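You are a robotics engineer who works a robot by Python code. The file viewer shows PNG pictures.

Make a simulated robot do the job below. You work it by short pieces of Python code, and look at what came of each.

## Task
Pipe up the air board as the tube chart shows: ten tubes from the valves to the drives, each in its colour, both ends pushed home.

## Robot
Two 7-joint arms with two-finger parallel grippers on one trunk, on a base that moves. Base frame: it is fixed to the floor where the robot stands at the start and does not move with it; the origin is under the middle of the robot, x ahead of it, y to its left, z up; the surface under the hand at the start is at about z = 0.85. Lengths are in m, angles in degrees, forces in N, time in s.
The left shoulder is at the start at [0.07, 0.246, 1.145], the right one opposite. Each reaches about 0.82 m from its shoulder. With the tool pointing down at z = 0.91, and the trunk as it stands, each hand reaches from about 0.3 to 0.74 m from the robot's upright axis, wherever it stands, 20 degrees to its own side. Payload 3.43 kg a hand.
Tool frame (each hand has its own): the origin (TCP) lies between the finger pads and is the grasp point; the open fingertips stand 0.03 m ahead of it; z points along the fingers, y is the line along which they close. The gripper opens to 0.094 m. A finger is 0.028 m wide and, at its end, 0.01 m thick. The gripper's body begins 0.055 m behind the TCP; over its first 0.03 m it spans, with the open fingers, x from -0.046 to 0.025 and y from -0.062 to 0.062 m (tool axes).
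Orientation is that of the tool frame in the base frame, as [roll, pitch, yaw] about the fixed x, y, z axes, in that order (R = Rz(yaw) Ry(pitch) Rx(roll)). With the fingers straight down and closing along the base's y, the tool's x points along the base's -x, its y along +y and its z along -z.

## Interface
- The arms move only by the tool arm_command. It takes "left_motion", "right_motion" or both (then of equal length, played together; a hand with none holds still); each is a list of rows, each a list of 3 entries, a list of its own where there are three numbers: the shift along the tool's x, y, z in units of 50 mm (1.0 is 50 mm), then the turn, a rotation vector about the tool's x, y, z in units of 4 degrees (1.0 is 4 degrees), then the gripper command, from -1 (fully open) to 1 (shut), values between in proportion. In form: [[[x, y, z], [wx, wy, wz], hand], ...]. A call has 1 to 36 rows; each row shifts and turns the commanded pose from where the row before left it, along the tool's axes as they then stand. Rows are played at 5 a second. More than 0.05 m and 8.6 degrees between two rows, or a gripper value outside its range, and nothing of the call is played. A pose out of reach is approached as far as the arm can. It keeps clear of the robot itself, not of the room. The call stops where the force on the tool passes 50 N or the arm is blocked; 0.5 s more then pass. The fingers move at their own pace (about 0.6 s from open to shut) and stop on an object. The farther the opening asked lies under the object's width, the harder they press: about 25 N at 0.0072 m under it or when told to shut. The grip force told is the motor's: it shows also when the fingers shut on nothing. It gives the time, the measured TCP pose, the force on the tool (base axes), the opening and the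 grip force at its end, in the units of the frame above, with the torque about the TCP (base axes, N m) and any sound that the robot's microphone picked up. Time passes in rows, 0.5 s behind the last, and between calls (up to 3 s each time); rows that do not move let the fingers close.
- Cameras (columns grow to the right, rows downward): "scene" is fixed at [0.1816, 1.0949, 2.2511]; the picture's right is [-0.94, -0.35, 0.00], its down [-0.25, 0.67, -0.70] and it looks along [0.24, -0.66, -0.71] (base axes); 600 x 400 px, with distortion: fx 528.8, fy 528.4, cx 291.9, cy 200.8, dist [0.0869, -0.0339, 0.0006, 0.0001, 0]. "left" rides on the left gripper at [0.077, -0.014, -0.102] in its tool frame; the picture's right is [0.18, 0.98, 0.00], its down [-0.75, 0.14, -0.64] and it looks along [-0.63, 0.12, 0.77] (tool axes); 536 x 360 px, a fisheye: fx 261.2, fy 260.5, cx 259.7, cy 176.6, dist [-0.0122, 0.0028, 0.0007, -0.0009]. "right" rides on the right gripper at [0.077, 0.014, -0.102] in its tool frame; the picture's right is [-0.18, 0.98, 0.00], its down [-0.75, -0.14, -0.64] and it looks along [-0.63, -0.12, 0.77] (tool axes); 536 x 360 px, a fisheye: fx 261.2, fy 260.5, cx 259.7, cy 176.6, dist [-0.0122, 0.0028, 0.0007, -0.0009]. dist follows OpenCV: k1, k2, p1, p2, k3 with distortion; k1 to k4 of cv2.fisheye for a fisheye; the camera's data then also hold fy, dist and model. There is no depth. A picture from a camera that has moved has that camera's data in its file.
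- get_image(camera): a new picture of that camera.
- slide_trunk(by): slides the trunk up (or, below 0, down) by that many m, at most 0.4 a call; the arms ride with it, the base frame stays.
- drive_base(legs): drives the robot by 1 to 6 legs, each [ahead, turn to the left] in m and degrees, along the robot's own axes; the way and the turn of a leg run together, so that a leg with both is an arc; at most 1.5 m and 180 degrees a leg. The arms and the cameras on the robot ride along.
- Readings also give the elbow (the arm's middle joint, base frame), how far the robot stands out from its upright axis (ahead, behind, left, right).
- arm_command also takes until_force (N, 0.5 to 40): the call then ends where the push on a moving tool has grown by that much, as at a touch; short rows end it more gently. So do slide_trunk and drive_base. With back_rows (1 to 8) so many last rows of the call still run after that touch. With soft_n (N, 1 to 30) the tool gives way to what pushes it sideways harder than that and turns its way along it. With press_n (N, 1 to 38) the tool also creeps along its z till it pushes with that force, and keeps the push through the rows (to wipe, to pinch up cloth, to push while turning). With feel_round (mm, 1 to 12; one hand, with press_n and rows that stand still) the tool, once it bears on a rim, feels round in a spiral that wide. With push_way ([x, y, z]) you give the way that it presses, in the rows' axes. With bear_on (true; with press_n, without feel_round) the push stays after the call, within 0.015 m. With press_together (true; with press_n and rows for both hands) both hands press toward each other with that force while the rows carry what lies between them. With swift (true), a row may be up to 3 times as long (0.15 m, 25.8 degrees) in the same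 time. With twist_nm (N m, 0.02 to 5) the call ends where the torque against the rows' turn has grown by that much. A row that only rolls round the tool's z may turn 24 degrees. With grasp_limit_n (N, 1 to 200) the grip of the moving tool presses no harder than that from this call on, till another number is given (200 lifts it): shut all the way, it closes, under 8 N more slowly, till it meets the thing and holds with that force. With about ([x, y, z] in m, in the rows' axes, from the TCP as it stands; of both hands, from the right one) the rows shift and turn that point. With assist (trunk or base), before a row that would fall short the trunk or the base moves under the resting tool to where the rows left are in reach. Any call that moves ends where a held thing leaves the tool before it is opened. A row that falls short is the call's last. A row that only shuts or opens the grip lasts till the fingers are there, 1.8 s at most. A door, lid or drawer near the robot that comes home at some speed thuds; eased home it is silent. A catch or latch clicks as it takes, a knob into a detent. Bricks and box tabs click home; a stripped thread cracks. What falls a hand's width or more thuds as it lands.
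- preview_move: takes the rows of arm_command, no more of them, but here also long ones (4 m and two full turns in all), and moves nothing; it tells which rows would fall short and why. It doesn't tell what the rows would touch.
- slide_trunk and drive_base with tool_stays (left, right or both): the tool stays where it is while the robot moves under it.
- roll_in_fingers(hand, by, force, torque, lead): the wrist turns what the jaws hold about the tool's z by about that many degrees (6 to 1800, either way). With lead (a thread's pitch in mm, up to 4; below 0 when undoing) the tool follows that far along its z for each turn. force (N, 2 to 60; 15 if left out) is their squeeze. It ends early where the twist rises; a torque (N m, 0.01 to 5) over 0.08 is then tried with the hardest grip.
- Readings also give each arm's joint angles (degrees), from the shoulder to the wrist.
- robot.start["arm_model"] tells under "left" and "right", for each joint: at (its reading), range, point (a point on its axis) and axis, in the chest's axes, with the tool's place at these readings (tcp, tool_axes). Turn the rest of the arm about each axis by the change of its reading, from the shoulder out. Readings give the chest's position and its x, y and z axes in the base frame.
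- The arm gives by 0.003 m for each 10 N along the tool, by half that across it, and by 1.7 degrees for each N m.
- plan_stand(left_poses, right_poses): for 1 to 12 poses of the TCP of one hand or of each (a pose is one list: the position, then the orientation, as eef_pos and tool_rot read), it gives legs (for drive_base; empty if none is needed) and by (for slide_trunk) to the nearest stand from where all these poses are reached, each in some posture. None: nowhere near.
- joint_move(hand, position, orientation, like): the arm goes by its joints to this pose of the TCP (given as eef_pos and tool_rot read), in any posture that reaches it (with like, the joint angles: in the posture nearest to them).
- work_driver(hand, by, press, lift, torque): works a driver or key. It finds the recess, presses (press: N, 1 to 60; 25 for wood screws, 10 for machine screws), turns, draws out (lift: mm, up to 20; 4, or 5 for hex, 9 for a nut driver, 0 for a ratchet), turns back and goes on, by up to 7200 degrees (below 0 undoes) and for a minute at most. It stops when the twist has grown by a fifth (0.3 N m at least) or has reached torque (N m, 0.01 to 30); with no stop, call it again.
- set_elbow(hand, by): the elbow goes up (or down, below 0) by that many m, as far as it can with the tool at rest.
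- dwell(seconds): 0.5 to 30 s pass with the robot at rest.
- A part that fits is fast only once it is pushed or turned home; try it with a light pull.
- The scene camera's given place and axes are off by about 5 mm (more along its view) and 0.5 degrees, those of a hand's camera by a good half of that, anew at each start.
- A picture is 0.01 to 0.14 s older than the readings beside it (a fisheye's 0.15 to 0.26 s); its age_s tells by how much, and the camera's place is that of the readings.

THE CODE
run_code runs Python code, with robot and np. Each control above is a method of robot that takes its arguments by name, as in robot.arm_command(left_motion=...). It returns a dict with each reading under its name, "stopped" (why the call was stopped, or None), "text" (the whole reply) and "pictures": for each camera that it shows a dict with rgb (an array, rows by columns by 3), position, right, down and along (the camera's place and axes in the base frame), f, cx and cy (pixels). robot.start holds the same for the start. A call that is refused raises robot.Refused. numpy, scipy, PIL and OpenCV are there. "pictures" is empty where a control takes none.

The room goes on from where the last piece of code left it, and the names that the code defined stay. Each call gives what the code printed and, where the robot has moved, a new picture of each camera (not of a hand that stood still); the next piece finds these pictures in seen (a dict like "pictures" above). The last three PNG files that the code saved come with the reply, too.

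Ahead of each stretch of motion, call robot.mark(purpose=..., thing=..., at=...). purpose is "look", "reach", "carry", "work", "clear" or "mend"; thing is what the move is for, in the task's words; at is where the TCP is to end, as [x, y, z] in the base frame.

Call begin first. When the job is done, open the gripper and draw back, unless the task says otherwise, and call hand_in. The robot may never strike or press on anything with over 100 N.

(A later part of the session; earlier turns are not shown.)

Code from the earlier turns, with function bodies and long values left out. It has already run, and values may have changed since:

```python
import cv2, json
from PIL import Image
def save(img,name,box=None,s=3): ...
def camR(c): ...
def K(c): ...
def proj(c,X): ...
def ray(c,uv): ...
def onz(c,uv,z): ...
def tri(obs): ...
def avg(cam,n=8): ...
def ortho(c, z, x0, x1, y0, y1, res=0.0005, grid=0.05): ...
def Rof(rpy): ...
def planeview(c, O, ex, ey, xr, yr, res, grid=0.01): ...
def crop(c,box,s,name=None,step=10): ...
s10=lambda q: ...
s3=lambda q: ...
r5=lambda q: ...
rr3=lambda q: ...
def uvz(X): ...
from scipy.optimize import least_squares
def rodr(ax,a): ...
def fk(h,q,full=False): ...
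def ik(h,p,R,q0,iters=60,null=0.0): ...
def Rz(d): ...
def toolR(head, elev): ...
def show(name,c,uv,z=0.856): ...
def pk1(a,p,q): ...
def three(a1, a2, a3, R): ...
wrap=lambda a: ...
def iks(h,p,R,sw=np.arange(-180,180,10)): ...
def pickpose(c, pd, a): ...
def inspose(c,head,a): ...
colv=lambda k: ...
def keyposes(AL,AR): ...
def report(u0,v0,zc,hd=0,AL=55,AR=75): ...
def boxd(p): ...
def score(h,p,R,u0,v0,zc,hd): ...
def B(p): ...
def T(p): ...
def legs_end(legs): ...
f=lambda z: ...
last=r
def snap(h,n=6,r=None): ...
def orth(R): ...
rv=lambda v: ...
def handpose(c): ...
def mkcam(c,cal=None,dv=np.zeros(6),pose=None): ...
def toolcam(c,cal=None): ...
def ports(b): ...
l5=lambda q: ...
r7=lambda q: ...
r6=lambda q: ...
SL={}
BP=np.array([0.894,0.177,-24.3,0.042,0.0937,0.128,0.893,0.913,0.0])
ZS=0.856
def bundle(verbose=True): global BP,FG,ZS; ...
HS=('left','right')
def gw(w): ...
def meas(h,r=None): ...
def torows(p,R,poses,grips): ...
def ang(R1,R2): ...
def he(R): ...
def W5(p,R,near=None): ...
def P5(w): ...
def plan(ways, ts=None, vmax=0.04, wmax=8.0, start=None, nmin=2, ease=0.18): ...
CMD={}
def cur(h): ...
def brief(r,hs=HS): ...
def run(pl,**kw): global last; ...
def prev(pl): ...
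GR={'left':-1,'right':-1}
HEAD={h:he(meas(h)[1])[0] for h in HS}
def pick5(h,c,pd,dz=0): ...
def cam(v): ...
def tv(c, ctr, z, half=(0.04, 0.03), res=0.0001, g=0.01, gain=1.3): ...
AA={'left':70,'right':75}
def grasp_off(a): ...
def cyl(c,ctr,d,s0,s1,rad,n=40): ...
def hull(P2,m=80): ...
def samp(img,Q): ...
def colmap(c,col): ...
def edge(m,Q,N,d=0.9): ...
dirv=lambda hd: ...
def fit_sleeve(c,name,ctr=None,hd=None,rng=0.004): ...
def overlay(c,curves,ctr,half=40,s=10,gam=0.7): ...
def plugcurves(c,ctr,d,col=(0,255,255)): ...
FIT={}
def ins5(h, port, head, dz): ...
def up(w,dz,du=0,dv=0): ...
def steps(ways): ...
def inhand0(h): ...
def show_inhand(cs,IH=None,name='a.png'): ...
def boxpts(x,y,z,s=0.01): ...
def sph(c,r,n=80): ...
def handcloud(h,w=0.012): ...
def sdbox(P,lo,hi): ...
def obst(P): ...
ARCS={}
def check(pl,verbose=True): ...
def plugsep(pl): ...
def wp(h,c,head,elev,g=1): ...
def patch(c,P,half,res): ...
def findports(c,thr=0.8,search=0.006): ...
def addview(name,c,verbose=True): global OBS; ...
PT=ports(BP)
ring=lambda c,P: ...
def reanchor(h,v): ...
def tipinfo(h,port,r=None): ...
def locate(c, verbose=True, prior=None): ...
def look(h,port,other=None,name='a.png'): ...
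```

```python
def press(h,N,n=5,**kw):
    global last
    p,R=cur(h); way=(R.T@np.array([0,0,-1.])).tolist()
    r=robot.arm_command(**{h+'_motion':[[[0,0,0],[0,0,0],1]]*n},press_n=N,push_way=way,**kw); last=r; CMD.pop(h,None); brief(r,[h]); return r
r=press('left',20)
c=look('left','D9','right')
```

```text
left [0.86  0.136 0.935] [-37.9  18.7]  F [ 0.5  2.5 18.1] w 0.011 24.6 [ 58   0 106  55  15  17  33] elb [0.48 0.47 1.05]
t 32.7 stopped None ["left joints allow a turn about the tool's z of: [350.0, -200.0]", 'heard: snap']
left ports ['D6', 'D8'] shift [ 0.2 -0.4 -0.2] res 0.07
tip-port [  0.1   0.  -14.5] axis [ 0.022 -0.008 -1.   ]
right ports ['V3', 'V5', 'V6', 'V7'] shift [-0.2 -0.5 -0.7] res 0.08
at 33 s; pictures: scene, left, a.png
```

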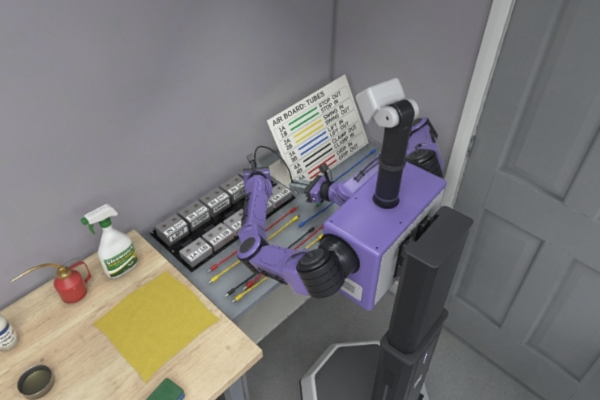

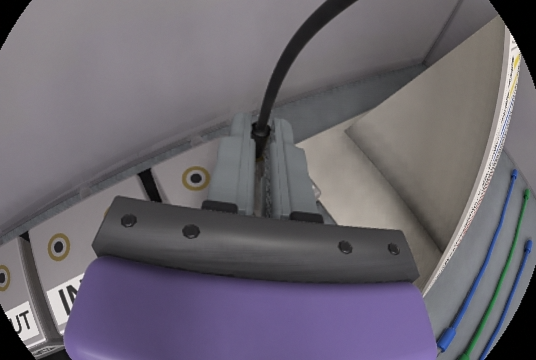

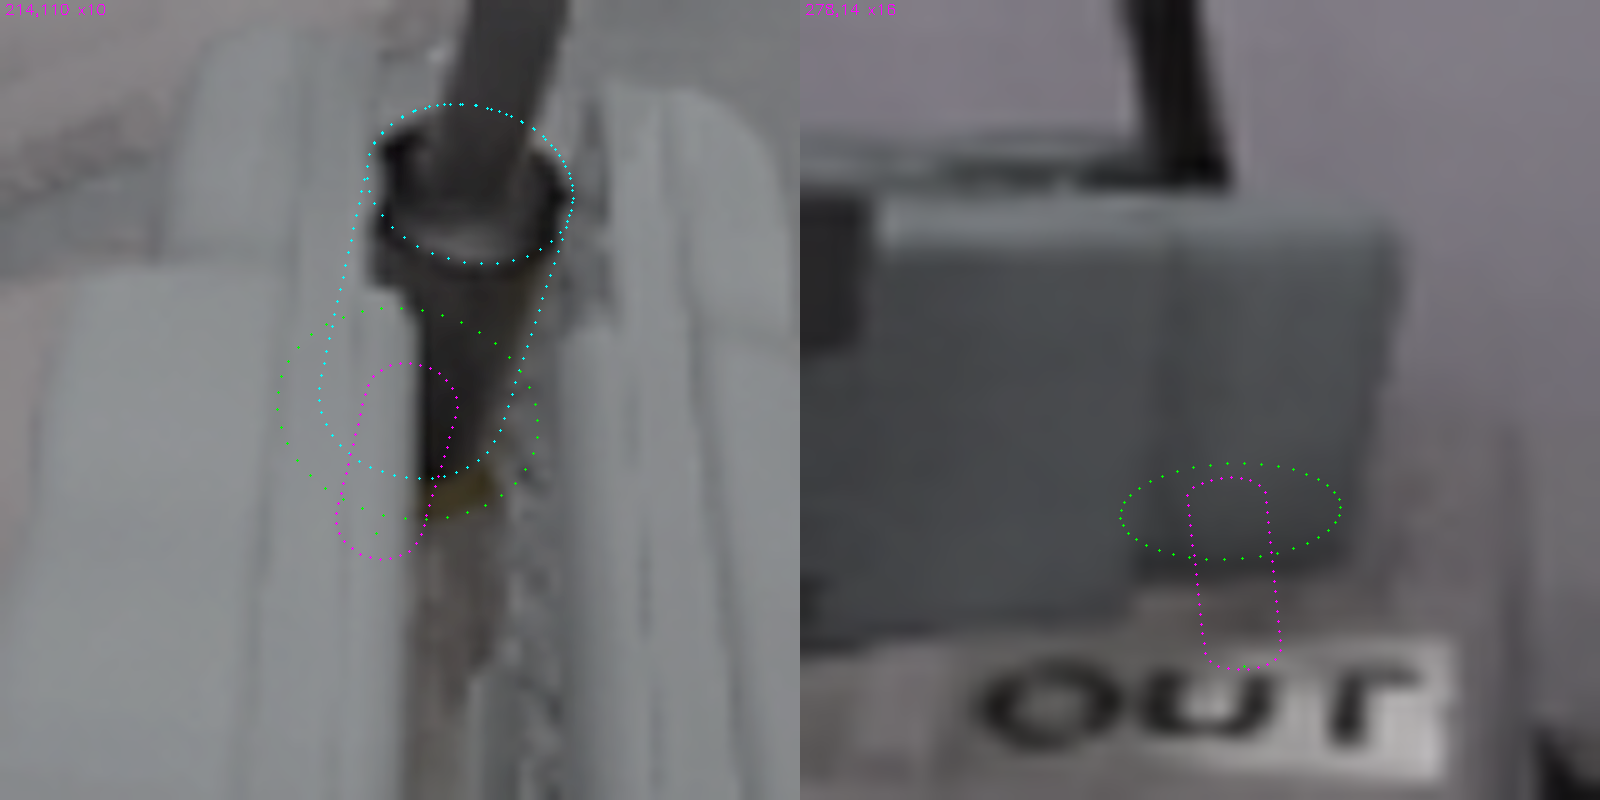

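```python
r=robot.dwell(seconds=0.5); last=r; brief(r,['left']); tipinfo('left','D9')
```

```text
left [0.86   0.136  0.9349] [-38.   18.7]  F [-2.2  1.2 18.1] w 0.011 24.5 [ 57   0 106  55  15  17  33] elb [0.48 0.47 1.05]
t 33.3 stopped None []
tip-port [  0.8   0.4 -13.8]
at 33 s; pictures: scene
```

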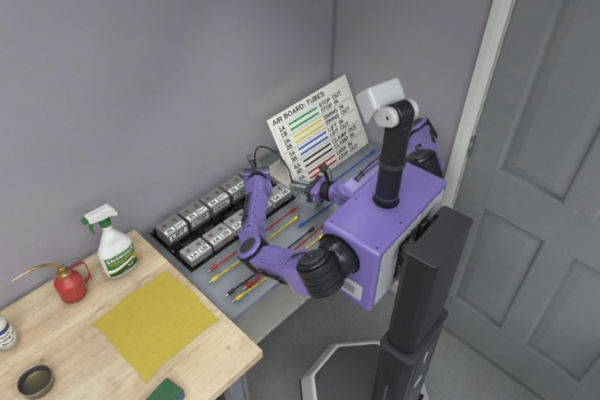

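```python
def nudge(h,dT,n=1,g=1,**kw):
    global last
    R=P5([0,0,0,HEAD[h],90-AA[h]])[1]; d=R.T@B(dT)/n
    r=robot.arm_command(**{h+'_motion':[[(d/0.05).tolist(),[0,0,0],g]]*n},**kw); last=r; GR[h]=g; brief(r,[h]); return r
robot.mark(purpose='work',thing='black tube in CLAMP OUT, light pull',at=[float(x) for x in B(ins5('left','D9',-38,-0.0145)[:3])])
r=nudge('left',(0,0,0.006),2); tipinfo('left','D9')
fz=r['left_force'][2]
if fz>-3:
    r=nudge('left',(0,0,(fz+5)*0.00062),3); tipinfo('left','D9')
c=look('left','D9','right')
```

```text
left [0.8603 0.1359 0.9353] [-38.2  19.4]  F [-0.8  0.7  9.5] w 0.011 24.3 [ 58   1 105  56  16  18  33] elb [0.48 0.47 1.06]
t 34.1 stopped None ["left joints allow a turn about the tool's z of: [350.0, -200.0]"]
tip-port [  0.6   0.4 -13.7]
left [0.8606 0.1341 0.9351] [-38.1  20.6]  F [-0.6 -2.3 -3.9] w 0.011 25.6 [ 59   2 104  57  18  19  32] elb [0.48 0.48 1.06]
t 34.9 stopped None ["left joints allow a turn about the tool's z of: [240.0, -200.0]"]
tip-port [  0.2  -1.  -14.5]
left ports ['D6', 'D8'] shift [-0.   0.4 -0.2] res 0.25
tip-port [ -0.1   0.1 -15.1] axis [-0.007  0.005 -1.   ]
right ports ['V2', 'V3', 'V4', 'V5', 'V6', 'V7'] shift [-0.8 -0.3 -0.7] res 0.09
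at 35 s; pictures: scene, a.png
```

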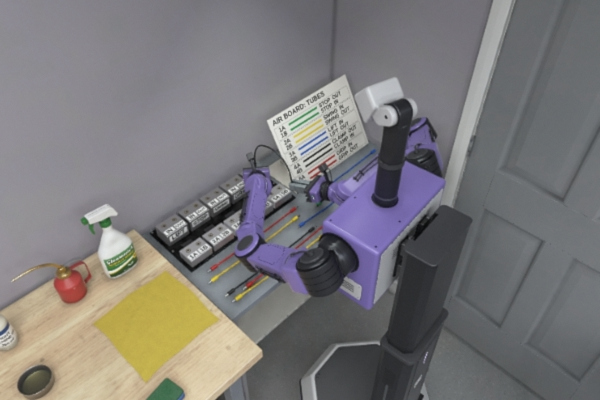

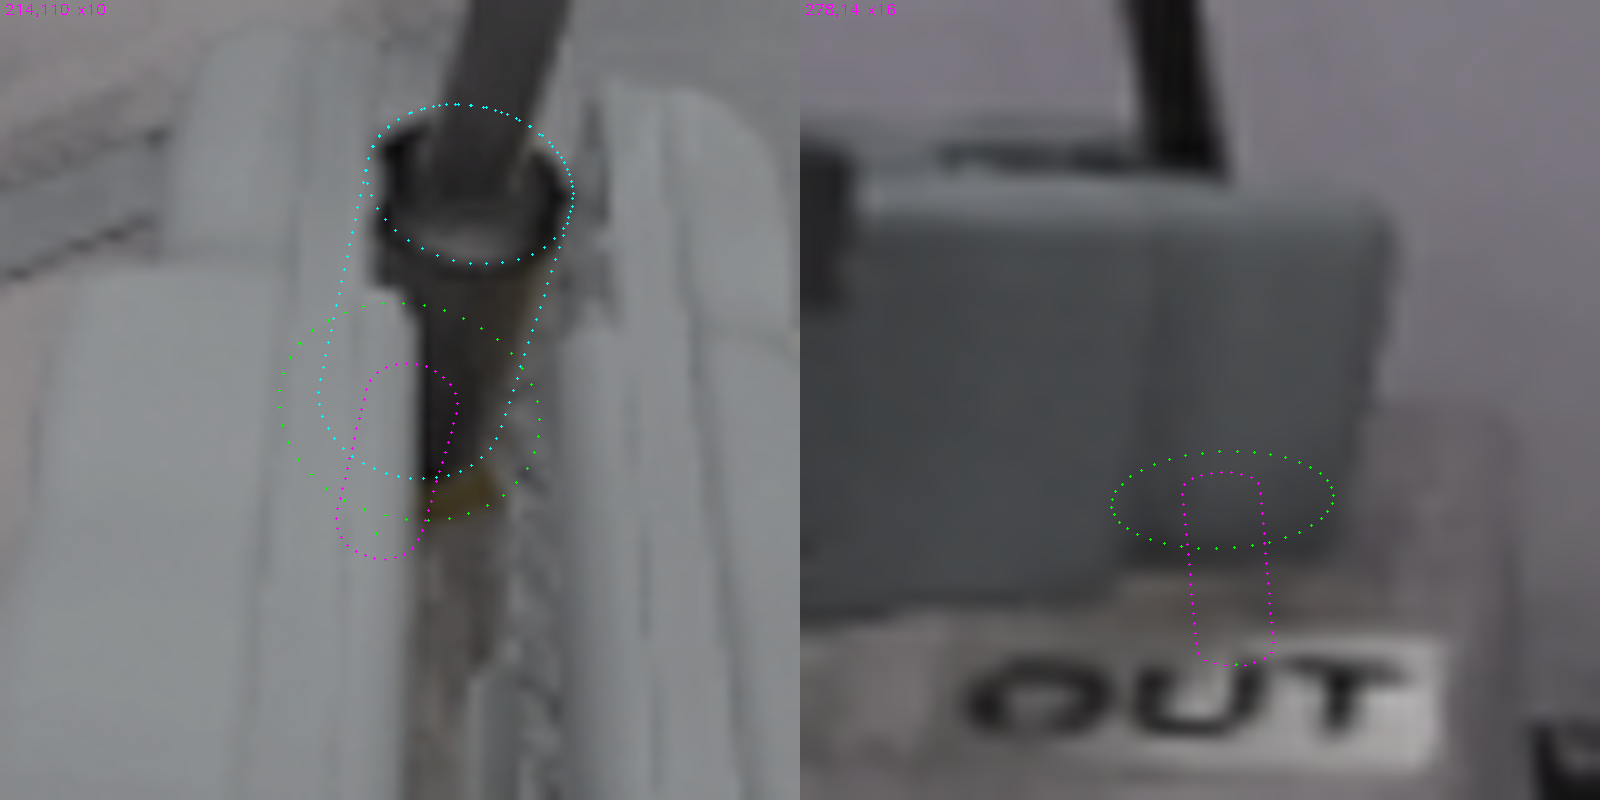

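```python
def arc(a,b,L=0.347):
    A_,B_=T(PT[a])+[0,0,0.023],T(PT[b])+[0,0,0.023]; t=np.linspace(0,1,50)[:,None]
    def cv(k): return (1-t)**3*A_+3*(1-t)**2*t*(A_+[0,0,k])+3*(1-t)*t**2*(B_+[0,0,k])+t**3*B_
    k=min(np.linspace(0.05,0.3,100),key=lambda k:abs(np.linalg.norm(np.diff(cv(k),axis=0),axis=1).sum()-L))
    return np.vstack([cv(k),A_-[0,0,0.011],B_-[0,0,0.011]])
def back(w,d,dz): return [w[0]-d*np.cos(np.radians(w[3])),w[1]-d*np.sin(np.radians(w[3])),w[2]+dz,w[3],w[4]]
def cat(*pls):
    out={}
    for h in HS:
        if not any(h in p for p in pls): continue
        poses=[];gs=[];pz=cur(h);g=GR[h];hd=HEAD[h]
        for p in pls:
            n=len(next(iter(p.values()))['rows'])
            if h in p: poses+=p[h]['poses']; gs+=[r_[2] for r_ in p[h]['rows']]; pz=poses[-1]; g=gs[-1]; hd=p[h]['head']
            else: poses+=[pz]*n; gs+=[g]*n
        out[h]=dict(rows=torows(*cur(h),poses,gs),poses=poses,head=hd,g=g)
    return out
def hold(h,g,n=1):
    return {h:dict(rows=[[[0,0,0],[0,0,0],g]]*n,poses=[cur(h)]*n,head=HEAD[h],g=g)}
CMD['left']=P5(ins5('left','D9',-38,-0.0123))
w=ins5('left','D9',-38,-0.0123); go=gw(0.024)
pre=pick5('left',T(SL['blk2L']),90,0.04); hovR=ins5('right','V6',10,0.012); w0=list(W5(*cur('right'),HEAD['right']))+[1]
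GR['left']=go
pl=plan({'left':[back(w,0.04,0.012)+[go],[0.72,0.32,1.02,-55,35,go],[0.57,0.49,0.98,-86,95,go],pre+[gw(0.022)]],'right':[w0,list(np.array(w0)*0.35+0.65*np.array(hovR+[1])+[0,0,0.012,0,0,0]),hovR+[1]]},
   ts={'left':[0,0.12,0.42,0.85,1],'right':[0,0.42,0.75,1]},vmax=0.04,wmax=8)
pl=cat(hold('left',go,1),pl); o=check(pl); prev(pl)
if o['hands'][0]>0.035:
    robot.mark(purpose='carry',thing='black tube to 4A',at=[float(x) for x in B(hovR[:3])])
    r=run(pl); c=look('right','V6'); crop(c,(0,0,536,360),3,'b.png',20)
```

```text
20 rows {'l-body-drives': (0.019, 1), 'l-fing-drives': (0.004, 1), 'l-fing-chart': (0.029, 1), 'r-fing-valves': (0.029, 20), 'hands': (0.046, 3)}
20 every row is in reach
left [0.5446 0.5193 0.9238] [-89.9 110. ] err [0.5 0.8 1.2] mm 0.2 deg F [0.7 0.6 0.2] w 0.0222 0.0 [106  57  56 127  42 104 -57] elb [0.38 0.72 1.23]
right [0.7228 0.2516 0.9394] [10.  15.1] err [-2.   1.1  0.5] mm 0.1 deg F [ 0.3 -0.1 -0.3] w 0.0111 24.9 [ 61  28  83 108 -45  92  70] elb [ 0.51 -0.11  1.06]
t 40.2 stopped None ["left joints allow a turn about the tool's z of: [130.0, -280.0]", "right joints allow a turn about the tool's z of: [140.0, -260.0]"]
right ports ['V0', 'D0', 'V1', 'D1', 'V2', 'D2', 'V3', 'D3', 'V4', 'D4', 'V5', 'D5', 'D6', 'V7', 'D7', 'V8', 'D8', 'V9'] shift [ 0.3 -0.4 -1.6] res 0.42
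tip-port [-1.3  0.8 11. ] axis [ 0.002  0.001 -1.   ]
at 40 s; pictures: scene, right, left, a.png, b.png
```

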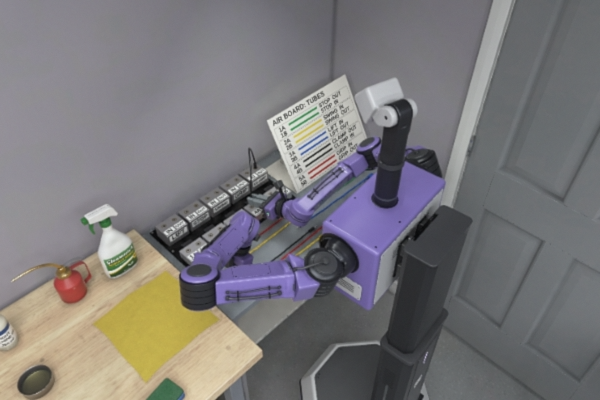

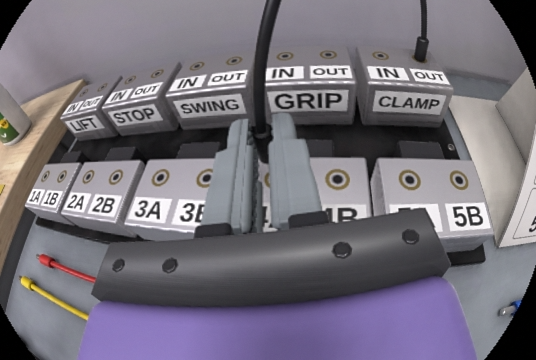

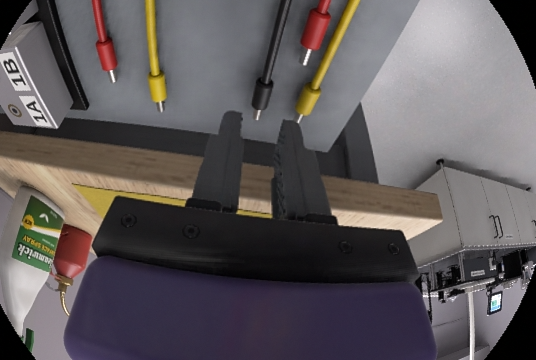

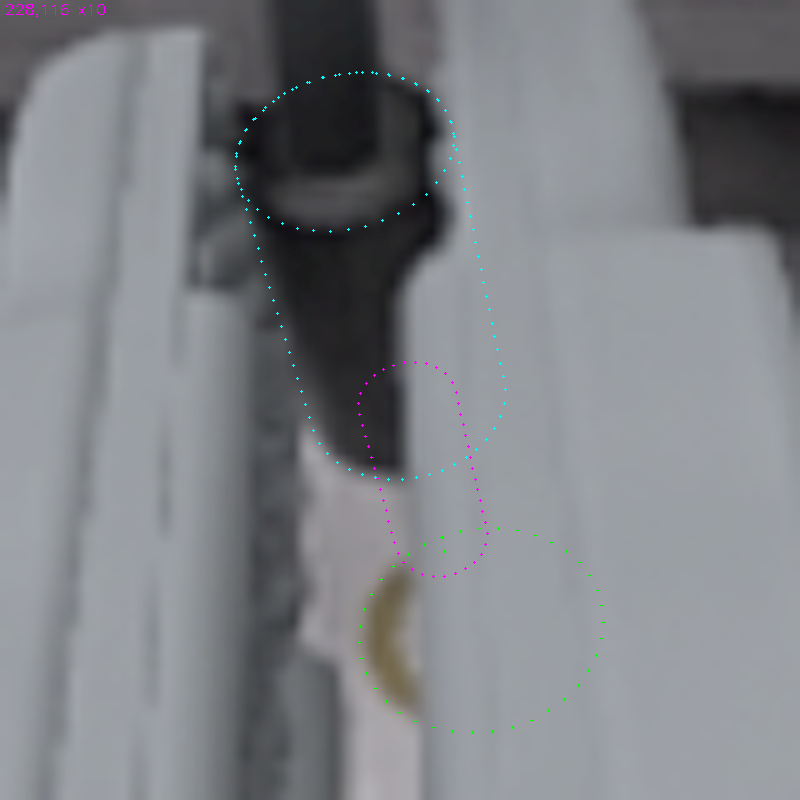

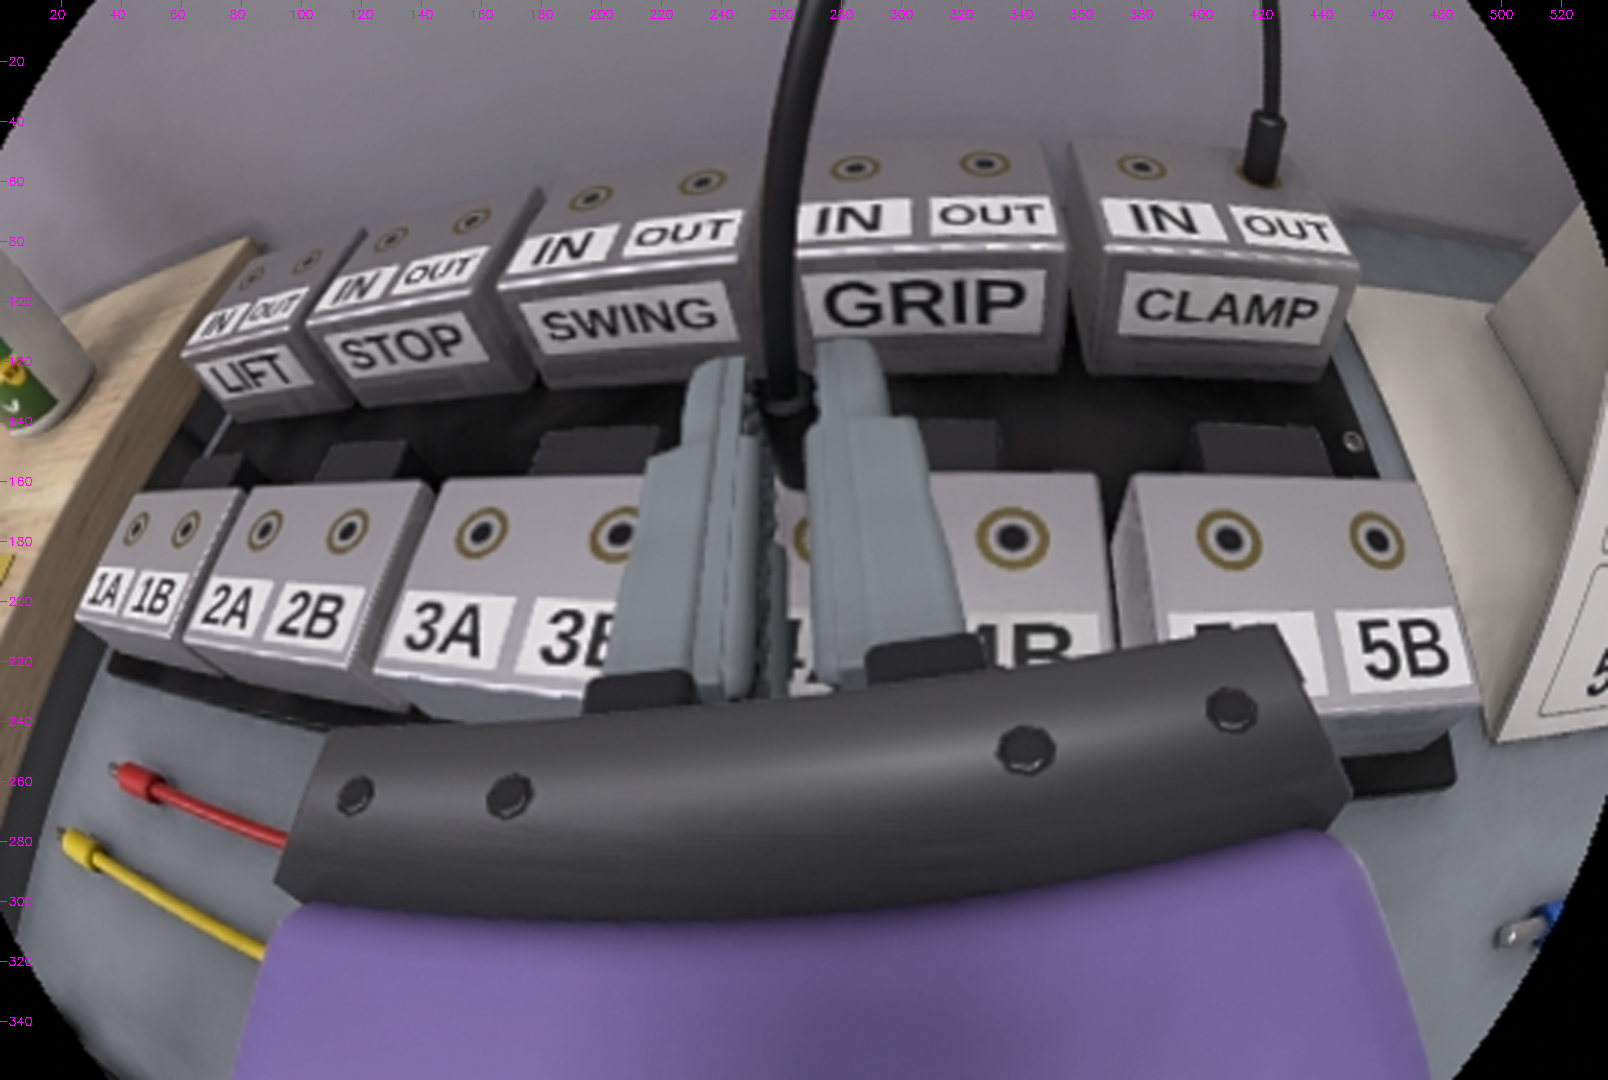

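```python
R6=snap('right'); addview('R6',R6,False); L6=snap('left'); addview('L6',L6,False)
bundle(); PT=ports(BP)
print({k:T(v).round(4) for k,v in PT.items() if k in('V0','V9','D0','D9')})
def seat(c,port,col,gap=None,half=22,s=12):
    m=colmap(c,col); dn=np.array([0,0,-1.])
    def f(z):
        a,b=cyl(c,PT[port]+[0,0,0.011+z],dn,-0.011,0.011,0.006); Q,N=hull(np.vstack([a,b])); return edge(m,Q,N).mean()
    zs=np.arange(-0.003,0.012,0.0002); z=zs[np.argmax([f(z) for z in zs])]
    im=overlay(c,plugcurves(c,PT[port]+[0,0,0.011+(z if gap is None else gap)],dn)[:2],proj(c,PT[port]+[0,0,0.011])[0],half,s)
    cv2.putText(im,'%s gap %.1f'%(port,z*1000),(4,34),0,0.6,(255,255,0),1); return z,im
z,im=seat(cam('R6'),'D9','blk'); print('gap',z); Image.fromarray(im).save('c.png')
reanchor('right','R6')
def enter(h,port,head,F=9):
    zs=(0.007,0.003,0,-0.003,-0.006,-0.009)
    return run(steps({h:[ins5(h,port,head,z)+[1] for z in zs]}),until_force=F)
robot.mark(purpose='work',thing='black tube into 4A',at=[float(x) for x in B(ins5('right','V6',10,-0.015)[:3])])
r=enter('right','V6',10); c=look('right','V6')
```

```text
board [  0.9078   0.1729 -24.8667   0.0421   0.0942   0.1304   0.8893   0.9092   0.0001] zs 0.8556 fg [0.0136 0.0009 0.0289]
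sd [0.0006 0.0004 0.0614 0.0001 0.0001 0.0003 0.0005 0.0005 0.0001 0.0005 0.0002 0.0002 0.0005 0.0004 0.0004 0.0005 0.0018 0.0018 0.0013 0.0004 0.0002 0.0005
 0.0012 0.0009 0.0011]
left [ 2.2  0.4 -3.5] [ 0.03  0.16 -0.16]
right [-0.3 -1.5  4.9] [0.32 0.27 0.07]
scene [2.7 5.5 0.8] [-0.25  0.22 -0.63]
{'S0': 0.34, 'L0': 0.28, 'R0': 0.22, 'L1': 0.17, 'R1': 0.13, 'L2': 0.23, 'R2': 0.18, 'L5': 0.03, 'R5': 0.09, 'R6': 0.05, 'L6': 0.03, "('left', 1, -1, 0.094)": 0.29, "('left', 1, 1, 0.094)": 0.52, "('left', -1, 1, 0.094)": 0.93, "('right', 1, 1, 0.094)": 0.03, "('right', -1, 1, 0.094)": 0.36, "('right', 1, -1, 0.094)": 0.2, "('right', -1, -1, 0.094)": 1.81, "('left', 1, -1, 0.0404)": 0.08, "('left', 1, 1, 0.0404)": 0.38, "('left', -1, 1, 0.0404)": 2.79, "('right', 1, -1, 0.0403)": 0.31, "('right', -1, -1, 0.0403)": 0.59, "('right', 1, 1, 0.0403)": 0.37}
{'V0': array([0.7515, 0.5377, 0.8893]), 'D0': array([0.8819, 0.5377, 0.9092]), 'V9': array([0.7511, 0.1187, 0.8893]), 'D9': array([0.8814, 0.1187, 0.9092])}
gap 0.0002000000000000014
right [0.7253 0.2503 0.9205] [10.2 14.9] err [ 0.7 -0.1  2.2] mm 0.2 deg F [-1.3 -0.1  3.3] w 0.0111 25.0 [ 60  28  82 105 -47  90  73] elb [ 0.51 -0.11  1.06]
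t 41.9 stopped None ["right joints allow a turn about the tool's z of: [140.0, -260.0]"]
right ports ['V0', 'V1', 'D1', 'V2', 'D2', 'V3', 'D3', 'V4', 'D4', 'V5', 'D5', 'V7', 'D7', 'V8', 'D8', 'V9'] shift [-0.3  0.2  1. ] res 0.14
tip-port [ 0.5  0.1 -6.2] axis [ 0.005  0.001 -1.   ]
at 42 s; pictures: scene, right, c.png, a.png
```

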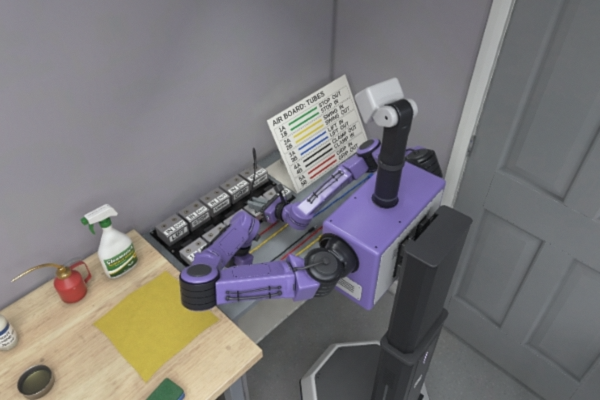

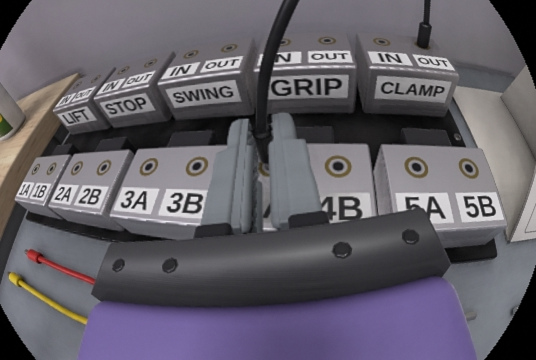

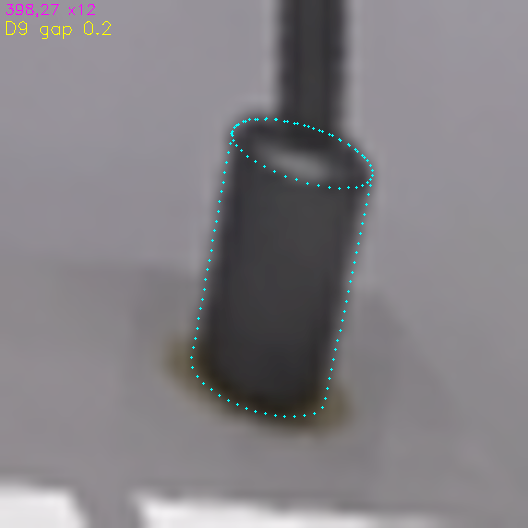

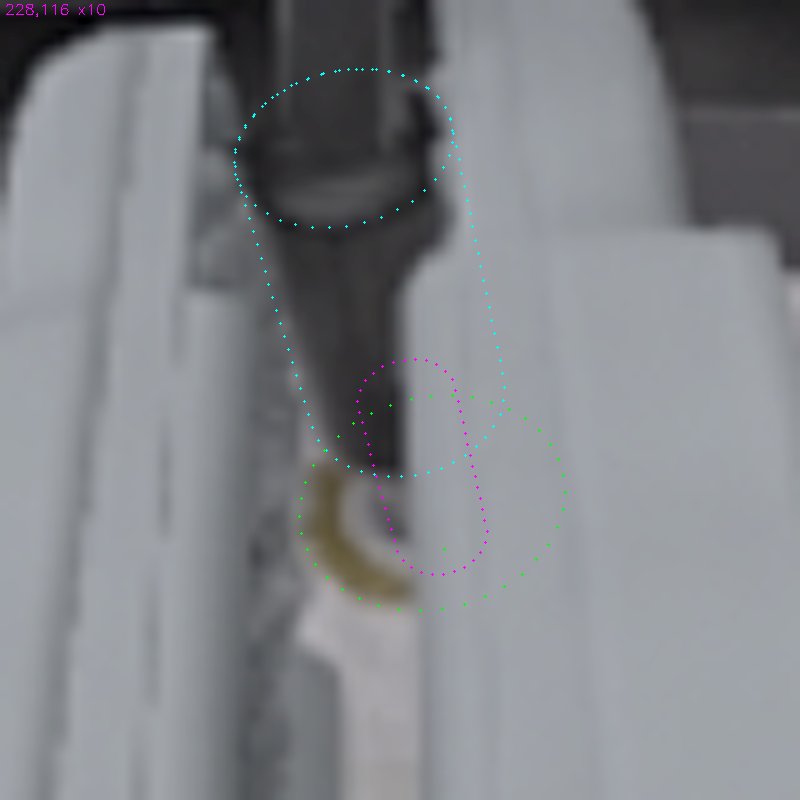

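```python
KC={'left':0.00067,'right':0.00060}
def home(h,port,N=20):
    r=press(h,N,5); snapd='snap' in r['text']; fz=r[h+'_force'][2]
    c=locate(snap(h,2),False); ctr,d=inhand0(h); z1=T(c['P']+c['R']@(ctr+0.027*d)-PT[port])[2]
    print('snap',snapd,'depth',round(z1*1000,1))
    if not snapd: return False
    r=nudge(h,(0,0,(fz+4.0)*KC[h]),4); f2=r[h+'_force'][2]
    c=locate(snap(h,2),False); z2=T(c['P']+c['R']@(ctr+0.027*d)-PT[port])[2]
    k=(fz+4.0)*KC[h]/(fz-f2); print('pull',f2,'depth',round(z2*1000,1),'compliance',round(k,5))
    CMD[h]=P5(ins5(h,port,HEAD[h],z2-f2*k))
    return z2<-0.013
ok=home('right','V6'); print(ok)
c=look('right','V6')
```

```text
right [0.7256 0.2502 0.9125] [10.1 14.4]  F [-2.5 -1.9 13.1] w 0.0111 25.1 [ 59  27  81 104 -48  89  75] elb [ 0.51 -0.1   1.05]
t 43.4 stopped None ["right joints allow a turn about the tool's z of: [130.0, -260.0]", 'heard: snap']
snap True depth -15.8
right [0.7259 0.251  0.9132] [10.2 15.5]  F [-0.8  0.6 -9.1] w 0.0111 25.1 [ 60  27  82 104 -46  90  74] elb [ 0.51 -0.1   1.06]
t 44.4 stopped None ["right joints allow a turn about the tool's z of: [140.0, -260.0]"]
pull -9.1 depth -15.7 compliance 0.00046
True
right ports ['V0', 'V1', 'D1', 'V2', 'D2', 'V3', 'D3', 'V4', 'D4', 'V5', 'D5', 'V7', 'D7', 'V8', 'D8', 'V9'] shift [-0.3 -1.1 -0.7] res 0.2
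tip-port [  0.3   0.1 -15.7] axis [-0.002  0.001 -1.   ]
at 44 s; pictures: scene, right, a.png
```

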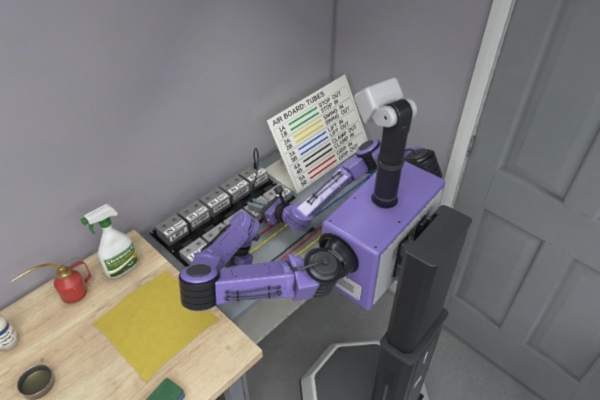

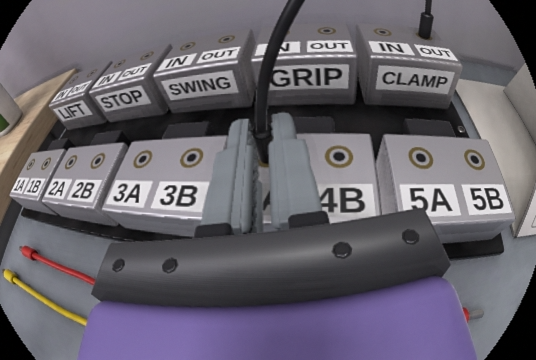

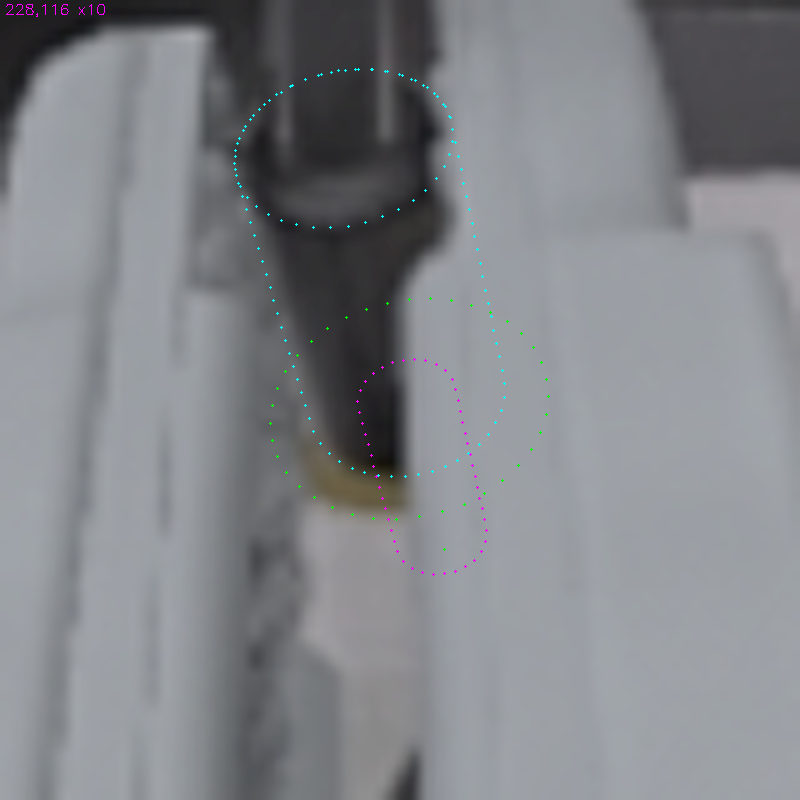

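```python
KC['right']=0.00047; KC['left']=0.00065
ARCS['4A']=arc('D9','V6')
w=list(W5(*cur('right'),HEAD['right'])); go=gw(0.024); GR['right']=go
pre=pick5('right',T(SL['blk2R']),-90,0.04)
pl=plan({'right':[back(w,0.04,0.012)+[go],[0.63,0.21,0.96,50,45,go],[0.56,0.18,0.945,84,94,gw(0.02)],pre+[gw(0.017)]]},ts=[0,0.14,0.5,0.86,1],vmax=0.04,wmax=8)
pl=cat(hold('right',go,1),pl); o=check(pl); prev(pl)
robot.mark(purpose='reach',thing='second black tube',at=[float(x) for x in B(pre[:3])])
r=run(pl)
def survey(nl,nr,name='a.png'):
    ims=[];tops=[]
    for h,n in (('left',nl),('right',nr)):
        c=locate(snap(h,4),False); VW[h]=c
        # the lying plug itself anchors the hand: keep the camera's pose as the hand's pose
        ctr,hd,sco=fit_sleeve(c,n,rng=0.006); FIT[h]=(ctr,hd); print(n,ctr.round(4),round(hd,1),'score',round(sco,1),'moved',((ctr-T(SL[n]))*1000).round(1),'pose-cmd',(T(c['P']-cur(h)[0])*1000).round(1))
        ims.append(overlay(c,plugcurves(c,B(ctr),dirv(hd)),proj(c,B(ctr))[0],35,10)[100:600])
        tops.append(tv(c,ctr,ZS-0.002,(0.04375,0.035),0.000125,0.01,1.5)[:,:700])
    Image.fromarray(np.vstack([np.hstack(ims),np.hstack(tops)])).save(name)
VW={}
survey('blk2L','blk2R'); crop(snap('scene'),(180,110,360,260),6,'c.png');
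```

```text
20 rows {'r-fing-valves': (0.005, 1), 'r-arc-4A': (0.009, 1), 'hands': (0.079, 20)}
20 every row is in reach
right [0.5458 0.1708 0.925 ] [ 90.  104.9] err [ 2.1 -1.9  2.4] mm 0.1 deg F [ 0.2 -0.5 -0.1] w 0.0173 0.0 [106  22  60 118  67  92 -22] elb [ 0.55 -0.07  1.26]
t 51.0 stopped None ["right joints allow a turn about the tool's z of: [250.0, -150.0]"]
blk2L [0.5452 0.5313 0.8556] 90.9 score 6.0 moved [ 1.1 -0.3  0. ] pose-cmd [1.  0.5 0.9]
blk2R [0.5438 0.1618 0.8556] -89.8 score 4.9 moved [0.2 0.1 0. ] pose-cmd [ 2.  -1.   1.4]
at 51 s; pictures: scene, right, a.png, c.png
```

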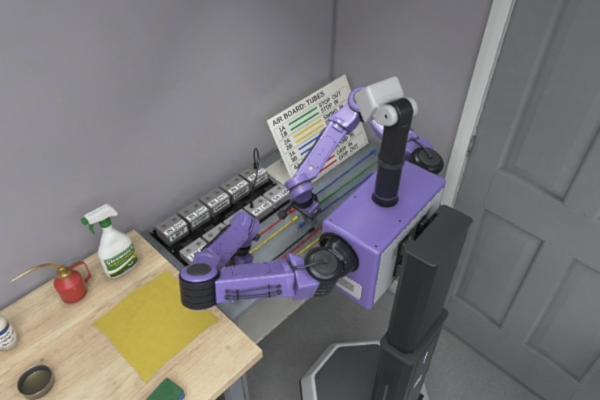

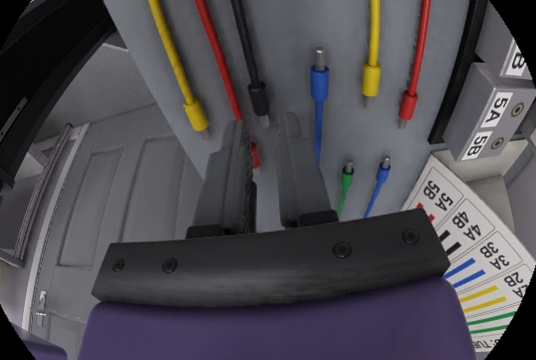

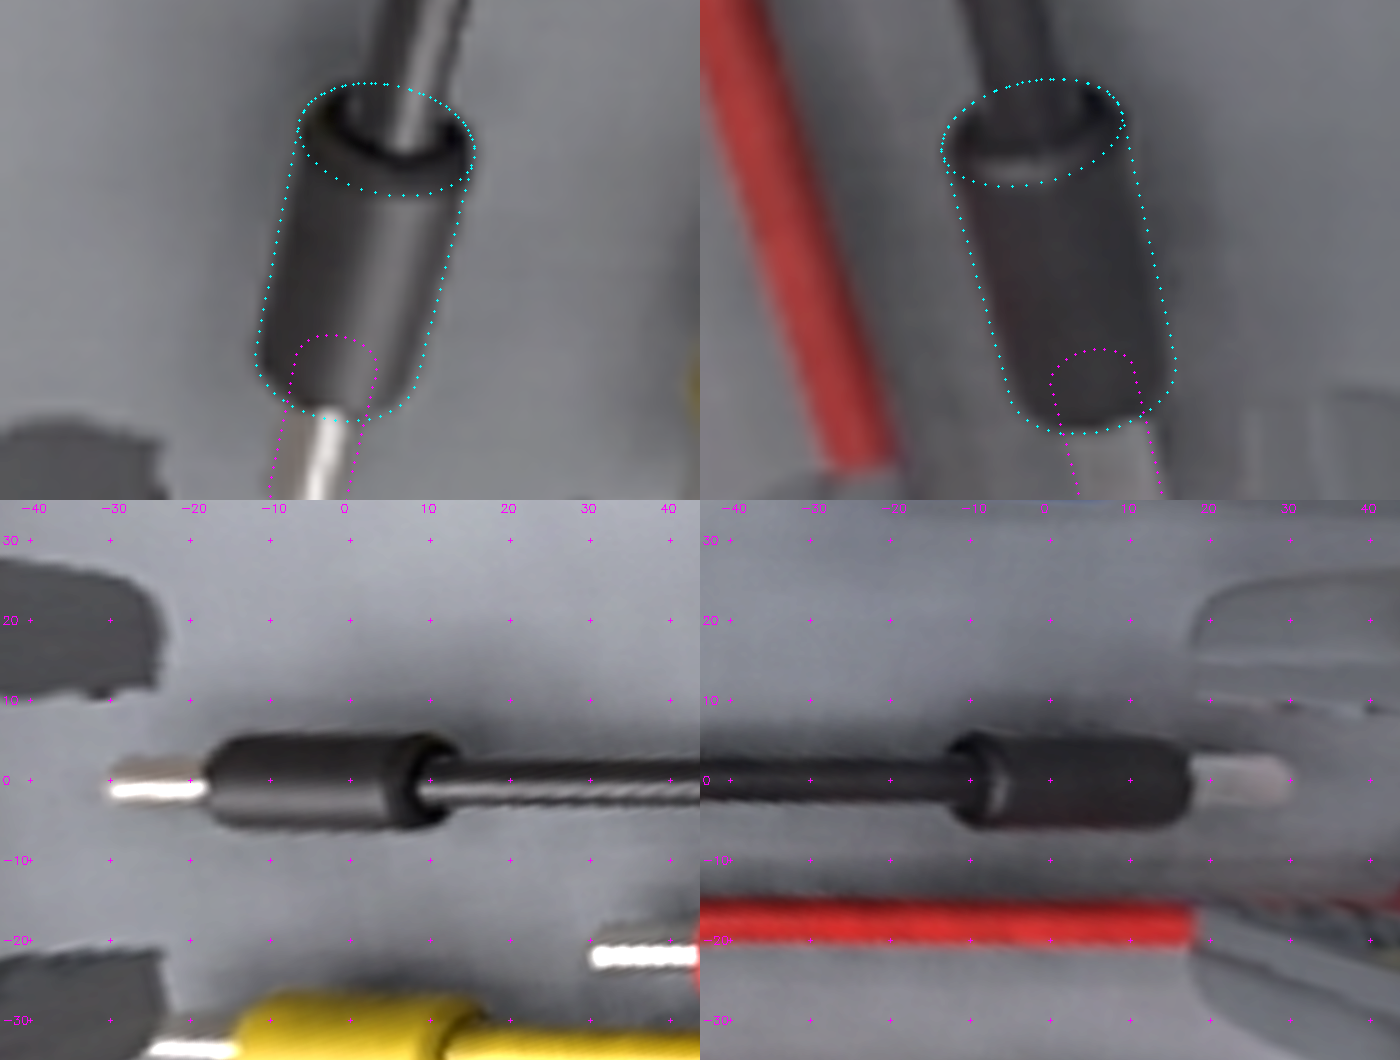

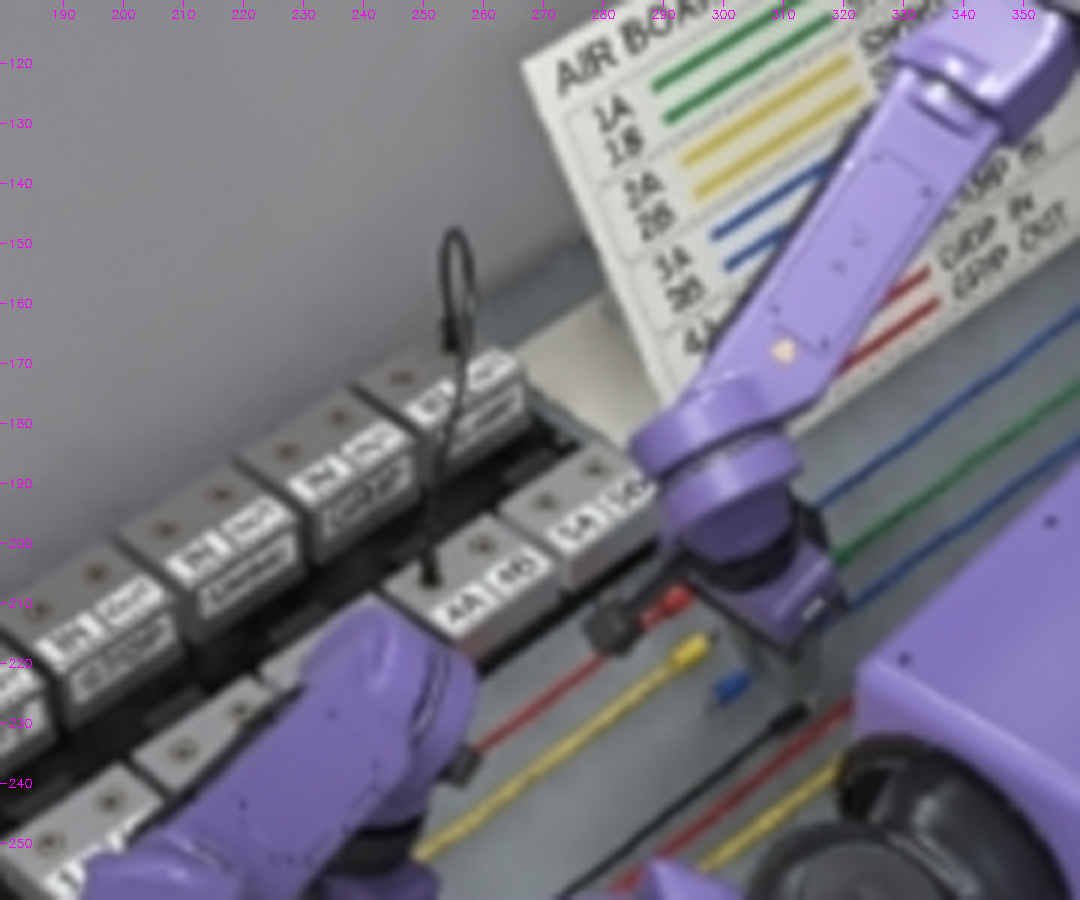

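```python
def anchor(h,c): CMD[h]=(c['P'].copy(),c['R'].copy())
def pick(thing,off={'left':0,'right':0},nud={'left':0,'right':0},wd={'left':0.022,'right':0.022}):
    ways={}; slow=any(nud.values())
    for h in HS:
        anchor(h,VW[h]); ctr,hd=FIT[h]; G_=pick5(h,ctr+[0,0,-0.0003],hd); g=gw(wd[h]); o=off[h]; n=o+nud[h]
        if slow: wl=[up(G_,0.032,o),up(G_,0.021,o),up(G_,0.012,o),up(G_,0.0078,o),up(G_,0.0075,(o+n)/2),up(G_,0.0075,n),up(G_,0.0045,n),up(G_,0.0015,n),up(G_,0,n)]
        else: wl=[up(G_,0.033,o),up(G_,0.022,o),up(G_,0.012,o),up(G_,0.005,o),up(G_,0.0015,o),up(G_,0,o)]
        ways[h]=[w+[g] for w in wl]
    robot.mark(purpose='reach',thing=thing,at=[float(x) for x in B(ways['left'][-1][:3])])
    r=run(steps(ways))
    if max(abs(r[h+'_force'][2]) for h in HS)>4.5: print('NOT DOWN, not closing'); return False
    r=run(steps({h:[ways[h][-1][:5]+[1]]*2 for h in HS}))
    return True
ok=pick('second black tube',off={'left':0,'right':0.002},nud={'left':0,'right':0.0055},wd={'left':0.022,'right':0.017})
show_inhand([snap('left',4),snap('right',4)])
```

```text
left [0.5447 0.5176 0.8843] [-89.4 110. ] err [-0.7 -0.5  1.6] mm 0.4 deg F [ 0.7 -0.6  0. ] w 0.0222 0.1 [100  54  54 124  40  99 -52] elb [0.39 0.71 1.22]
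right [0.5513 0.1735 0.8818] [ 90. 105.] err [-0.   0.8 -0.5] mm 0.2 deg F [-0.5 -1.6  0.1] w 0.0173 0.0 [101  20  57 114  64  88 -20] elb [ 0.55 -0.07  1.24]
t 53.1 stopped None ["left joints allow a turn about the tool's z of: [140.0, -290.0]", "right joints allow a turn about the tool's z of: [250.0, -150.0]"]
left [0.545  0.5177 0.8836] [-89.4 110. ] err [-0.4 -0.4  0.9] mm 0.4 deg F [-0.1 -0.2  0.1] w 0.0112 24.9 [ 99  54  54 124  40  99 -52] elb [0.4  0.71 1.22]
right [0.5512 0.1736 0.8818] [ 90. 105.] err [-0.1  0.9 -0.5] mm 0.2 deg F [-0.9 -0.1  0.2] w 0.0111 24.9 [101  20  57 114  64  88 -20] elb [ 0.55 -0.07  1.24]
t 53.9 stopped None ["left joints allow a turn about the tool's z of: [140.0, -290.0]", "right joints allow a turn about the tool's z of: [250.0, -150.0]"]
at 54 s; pictures: scene, right, left, a.png
```

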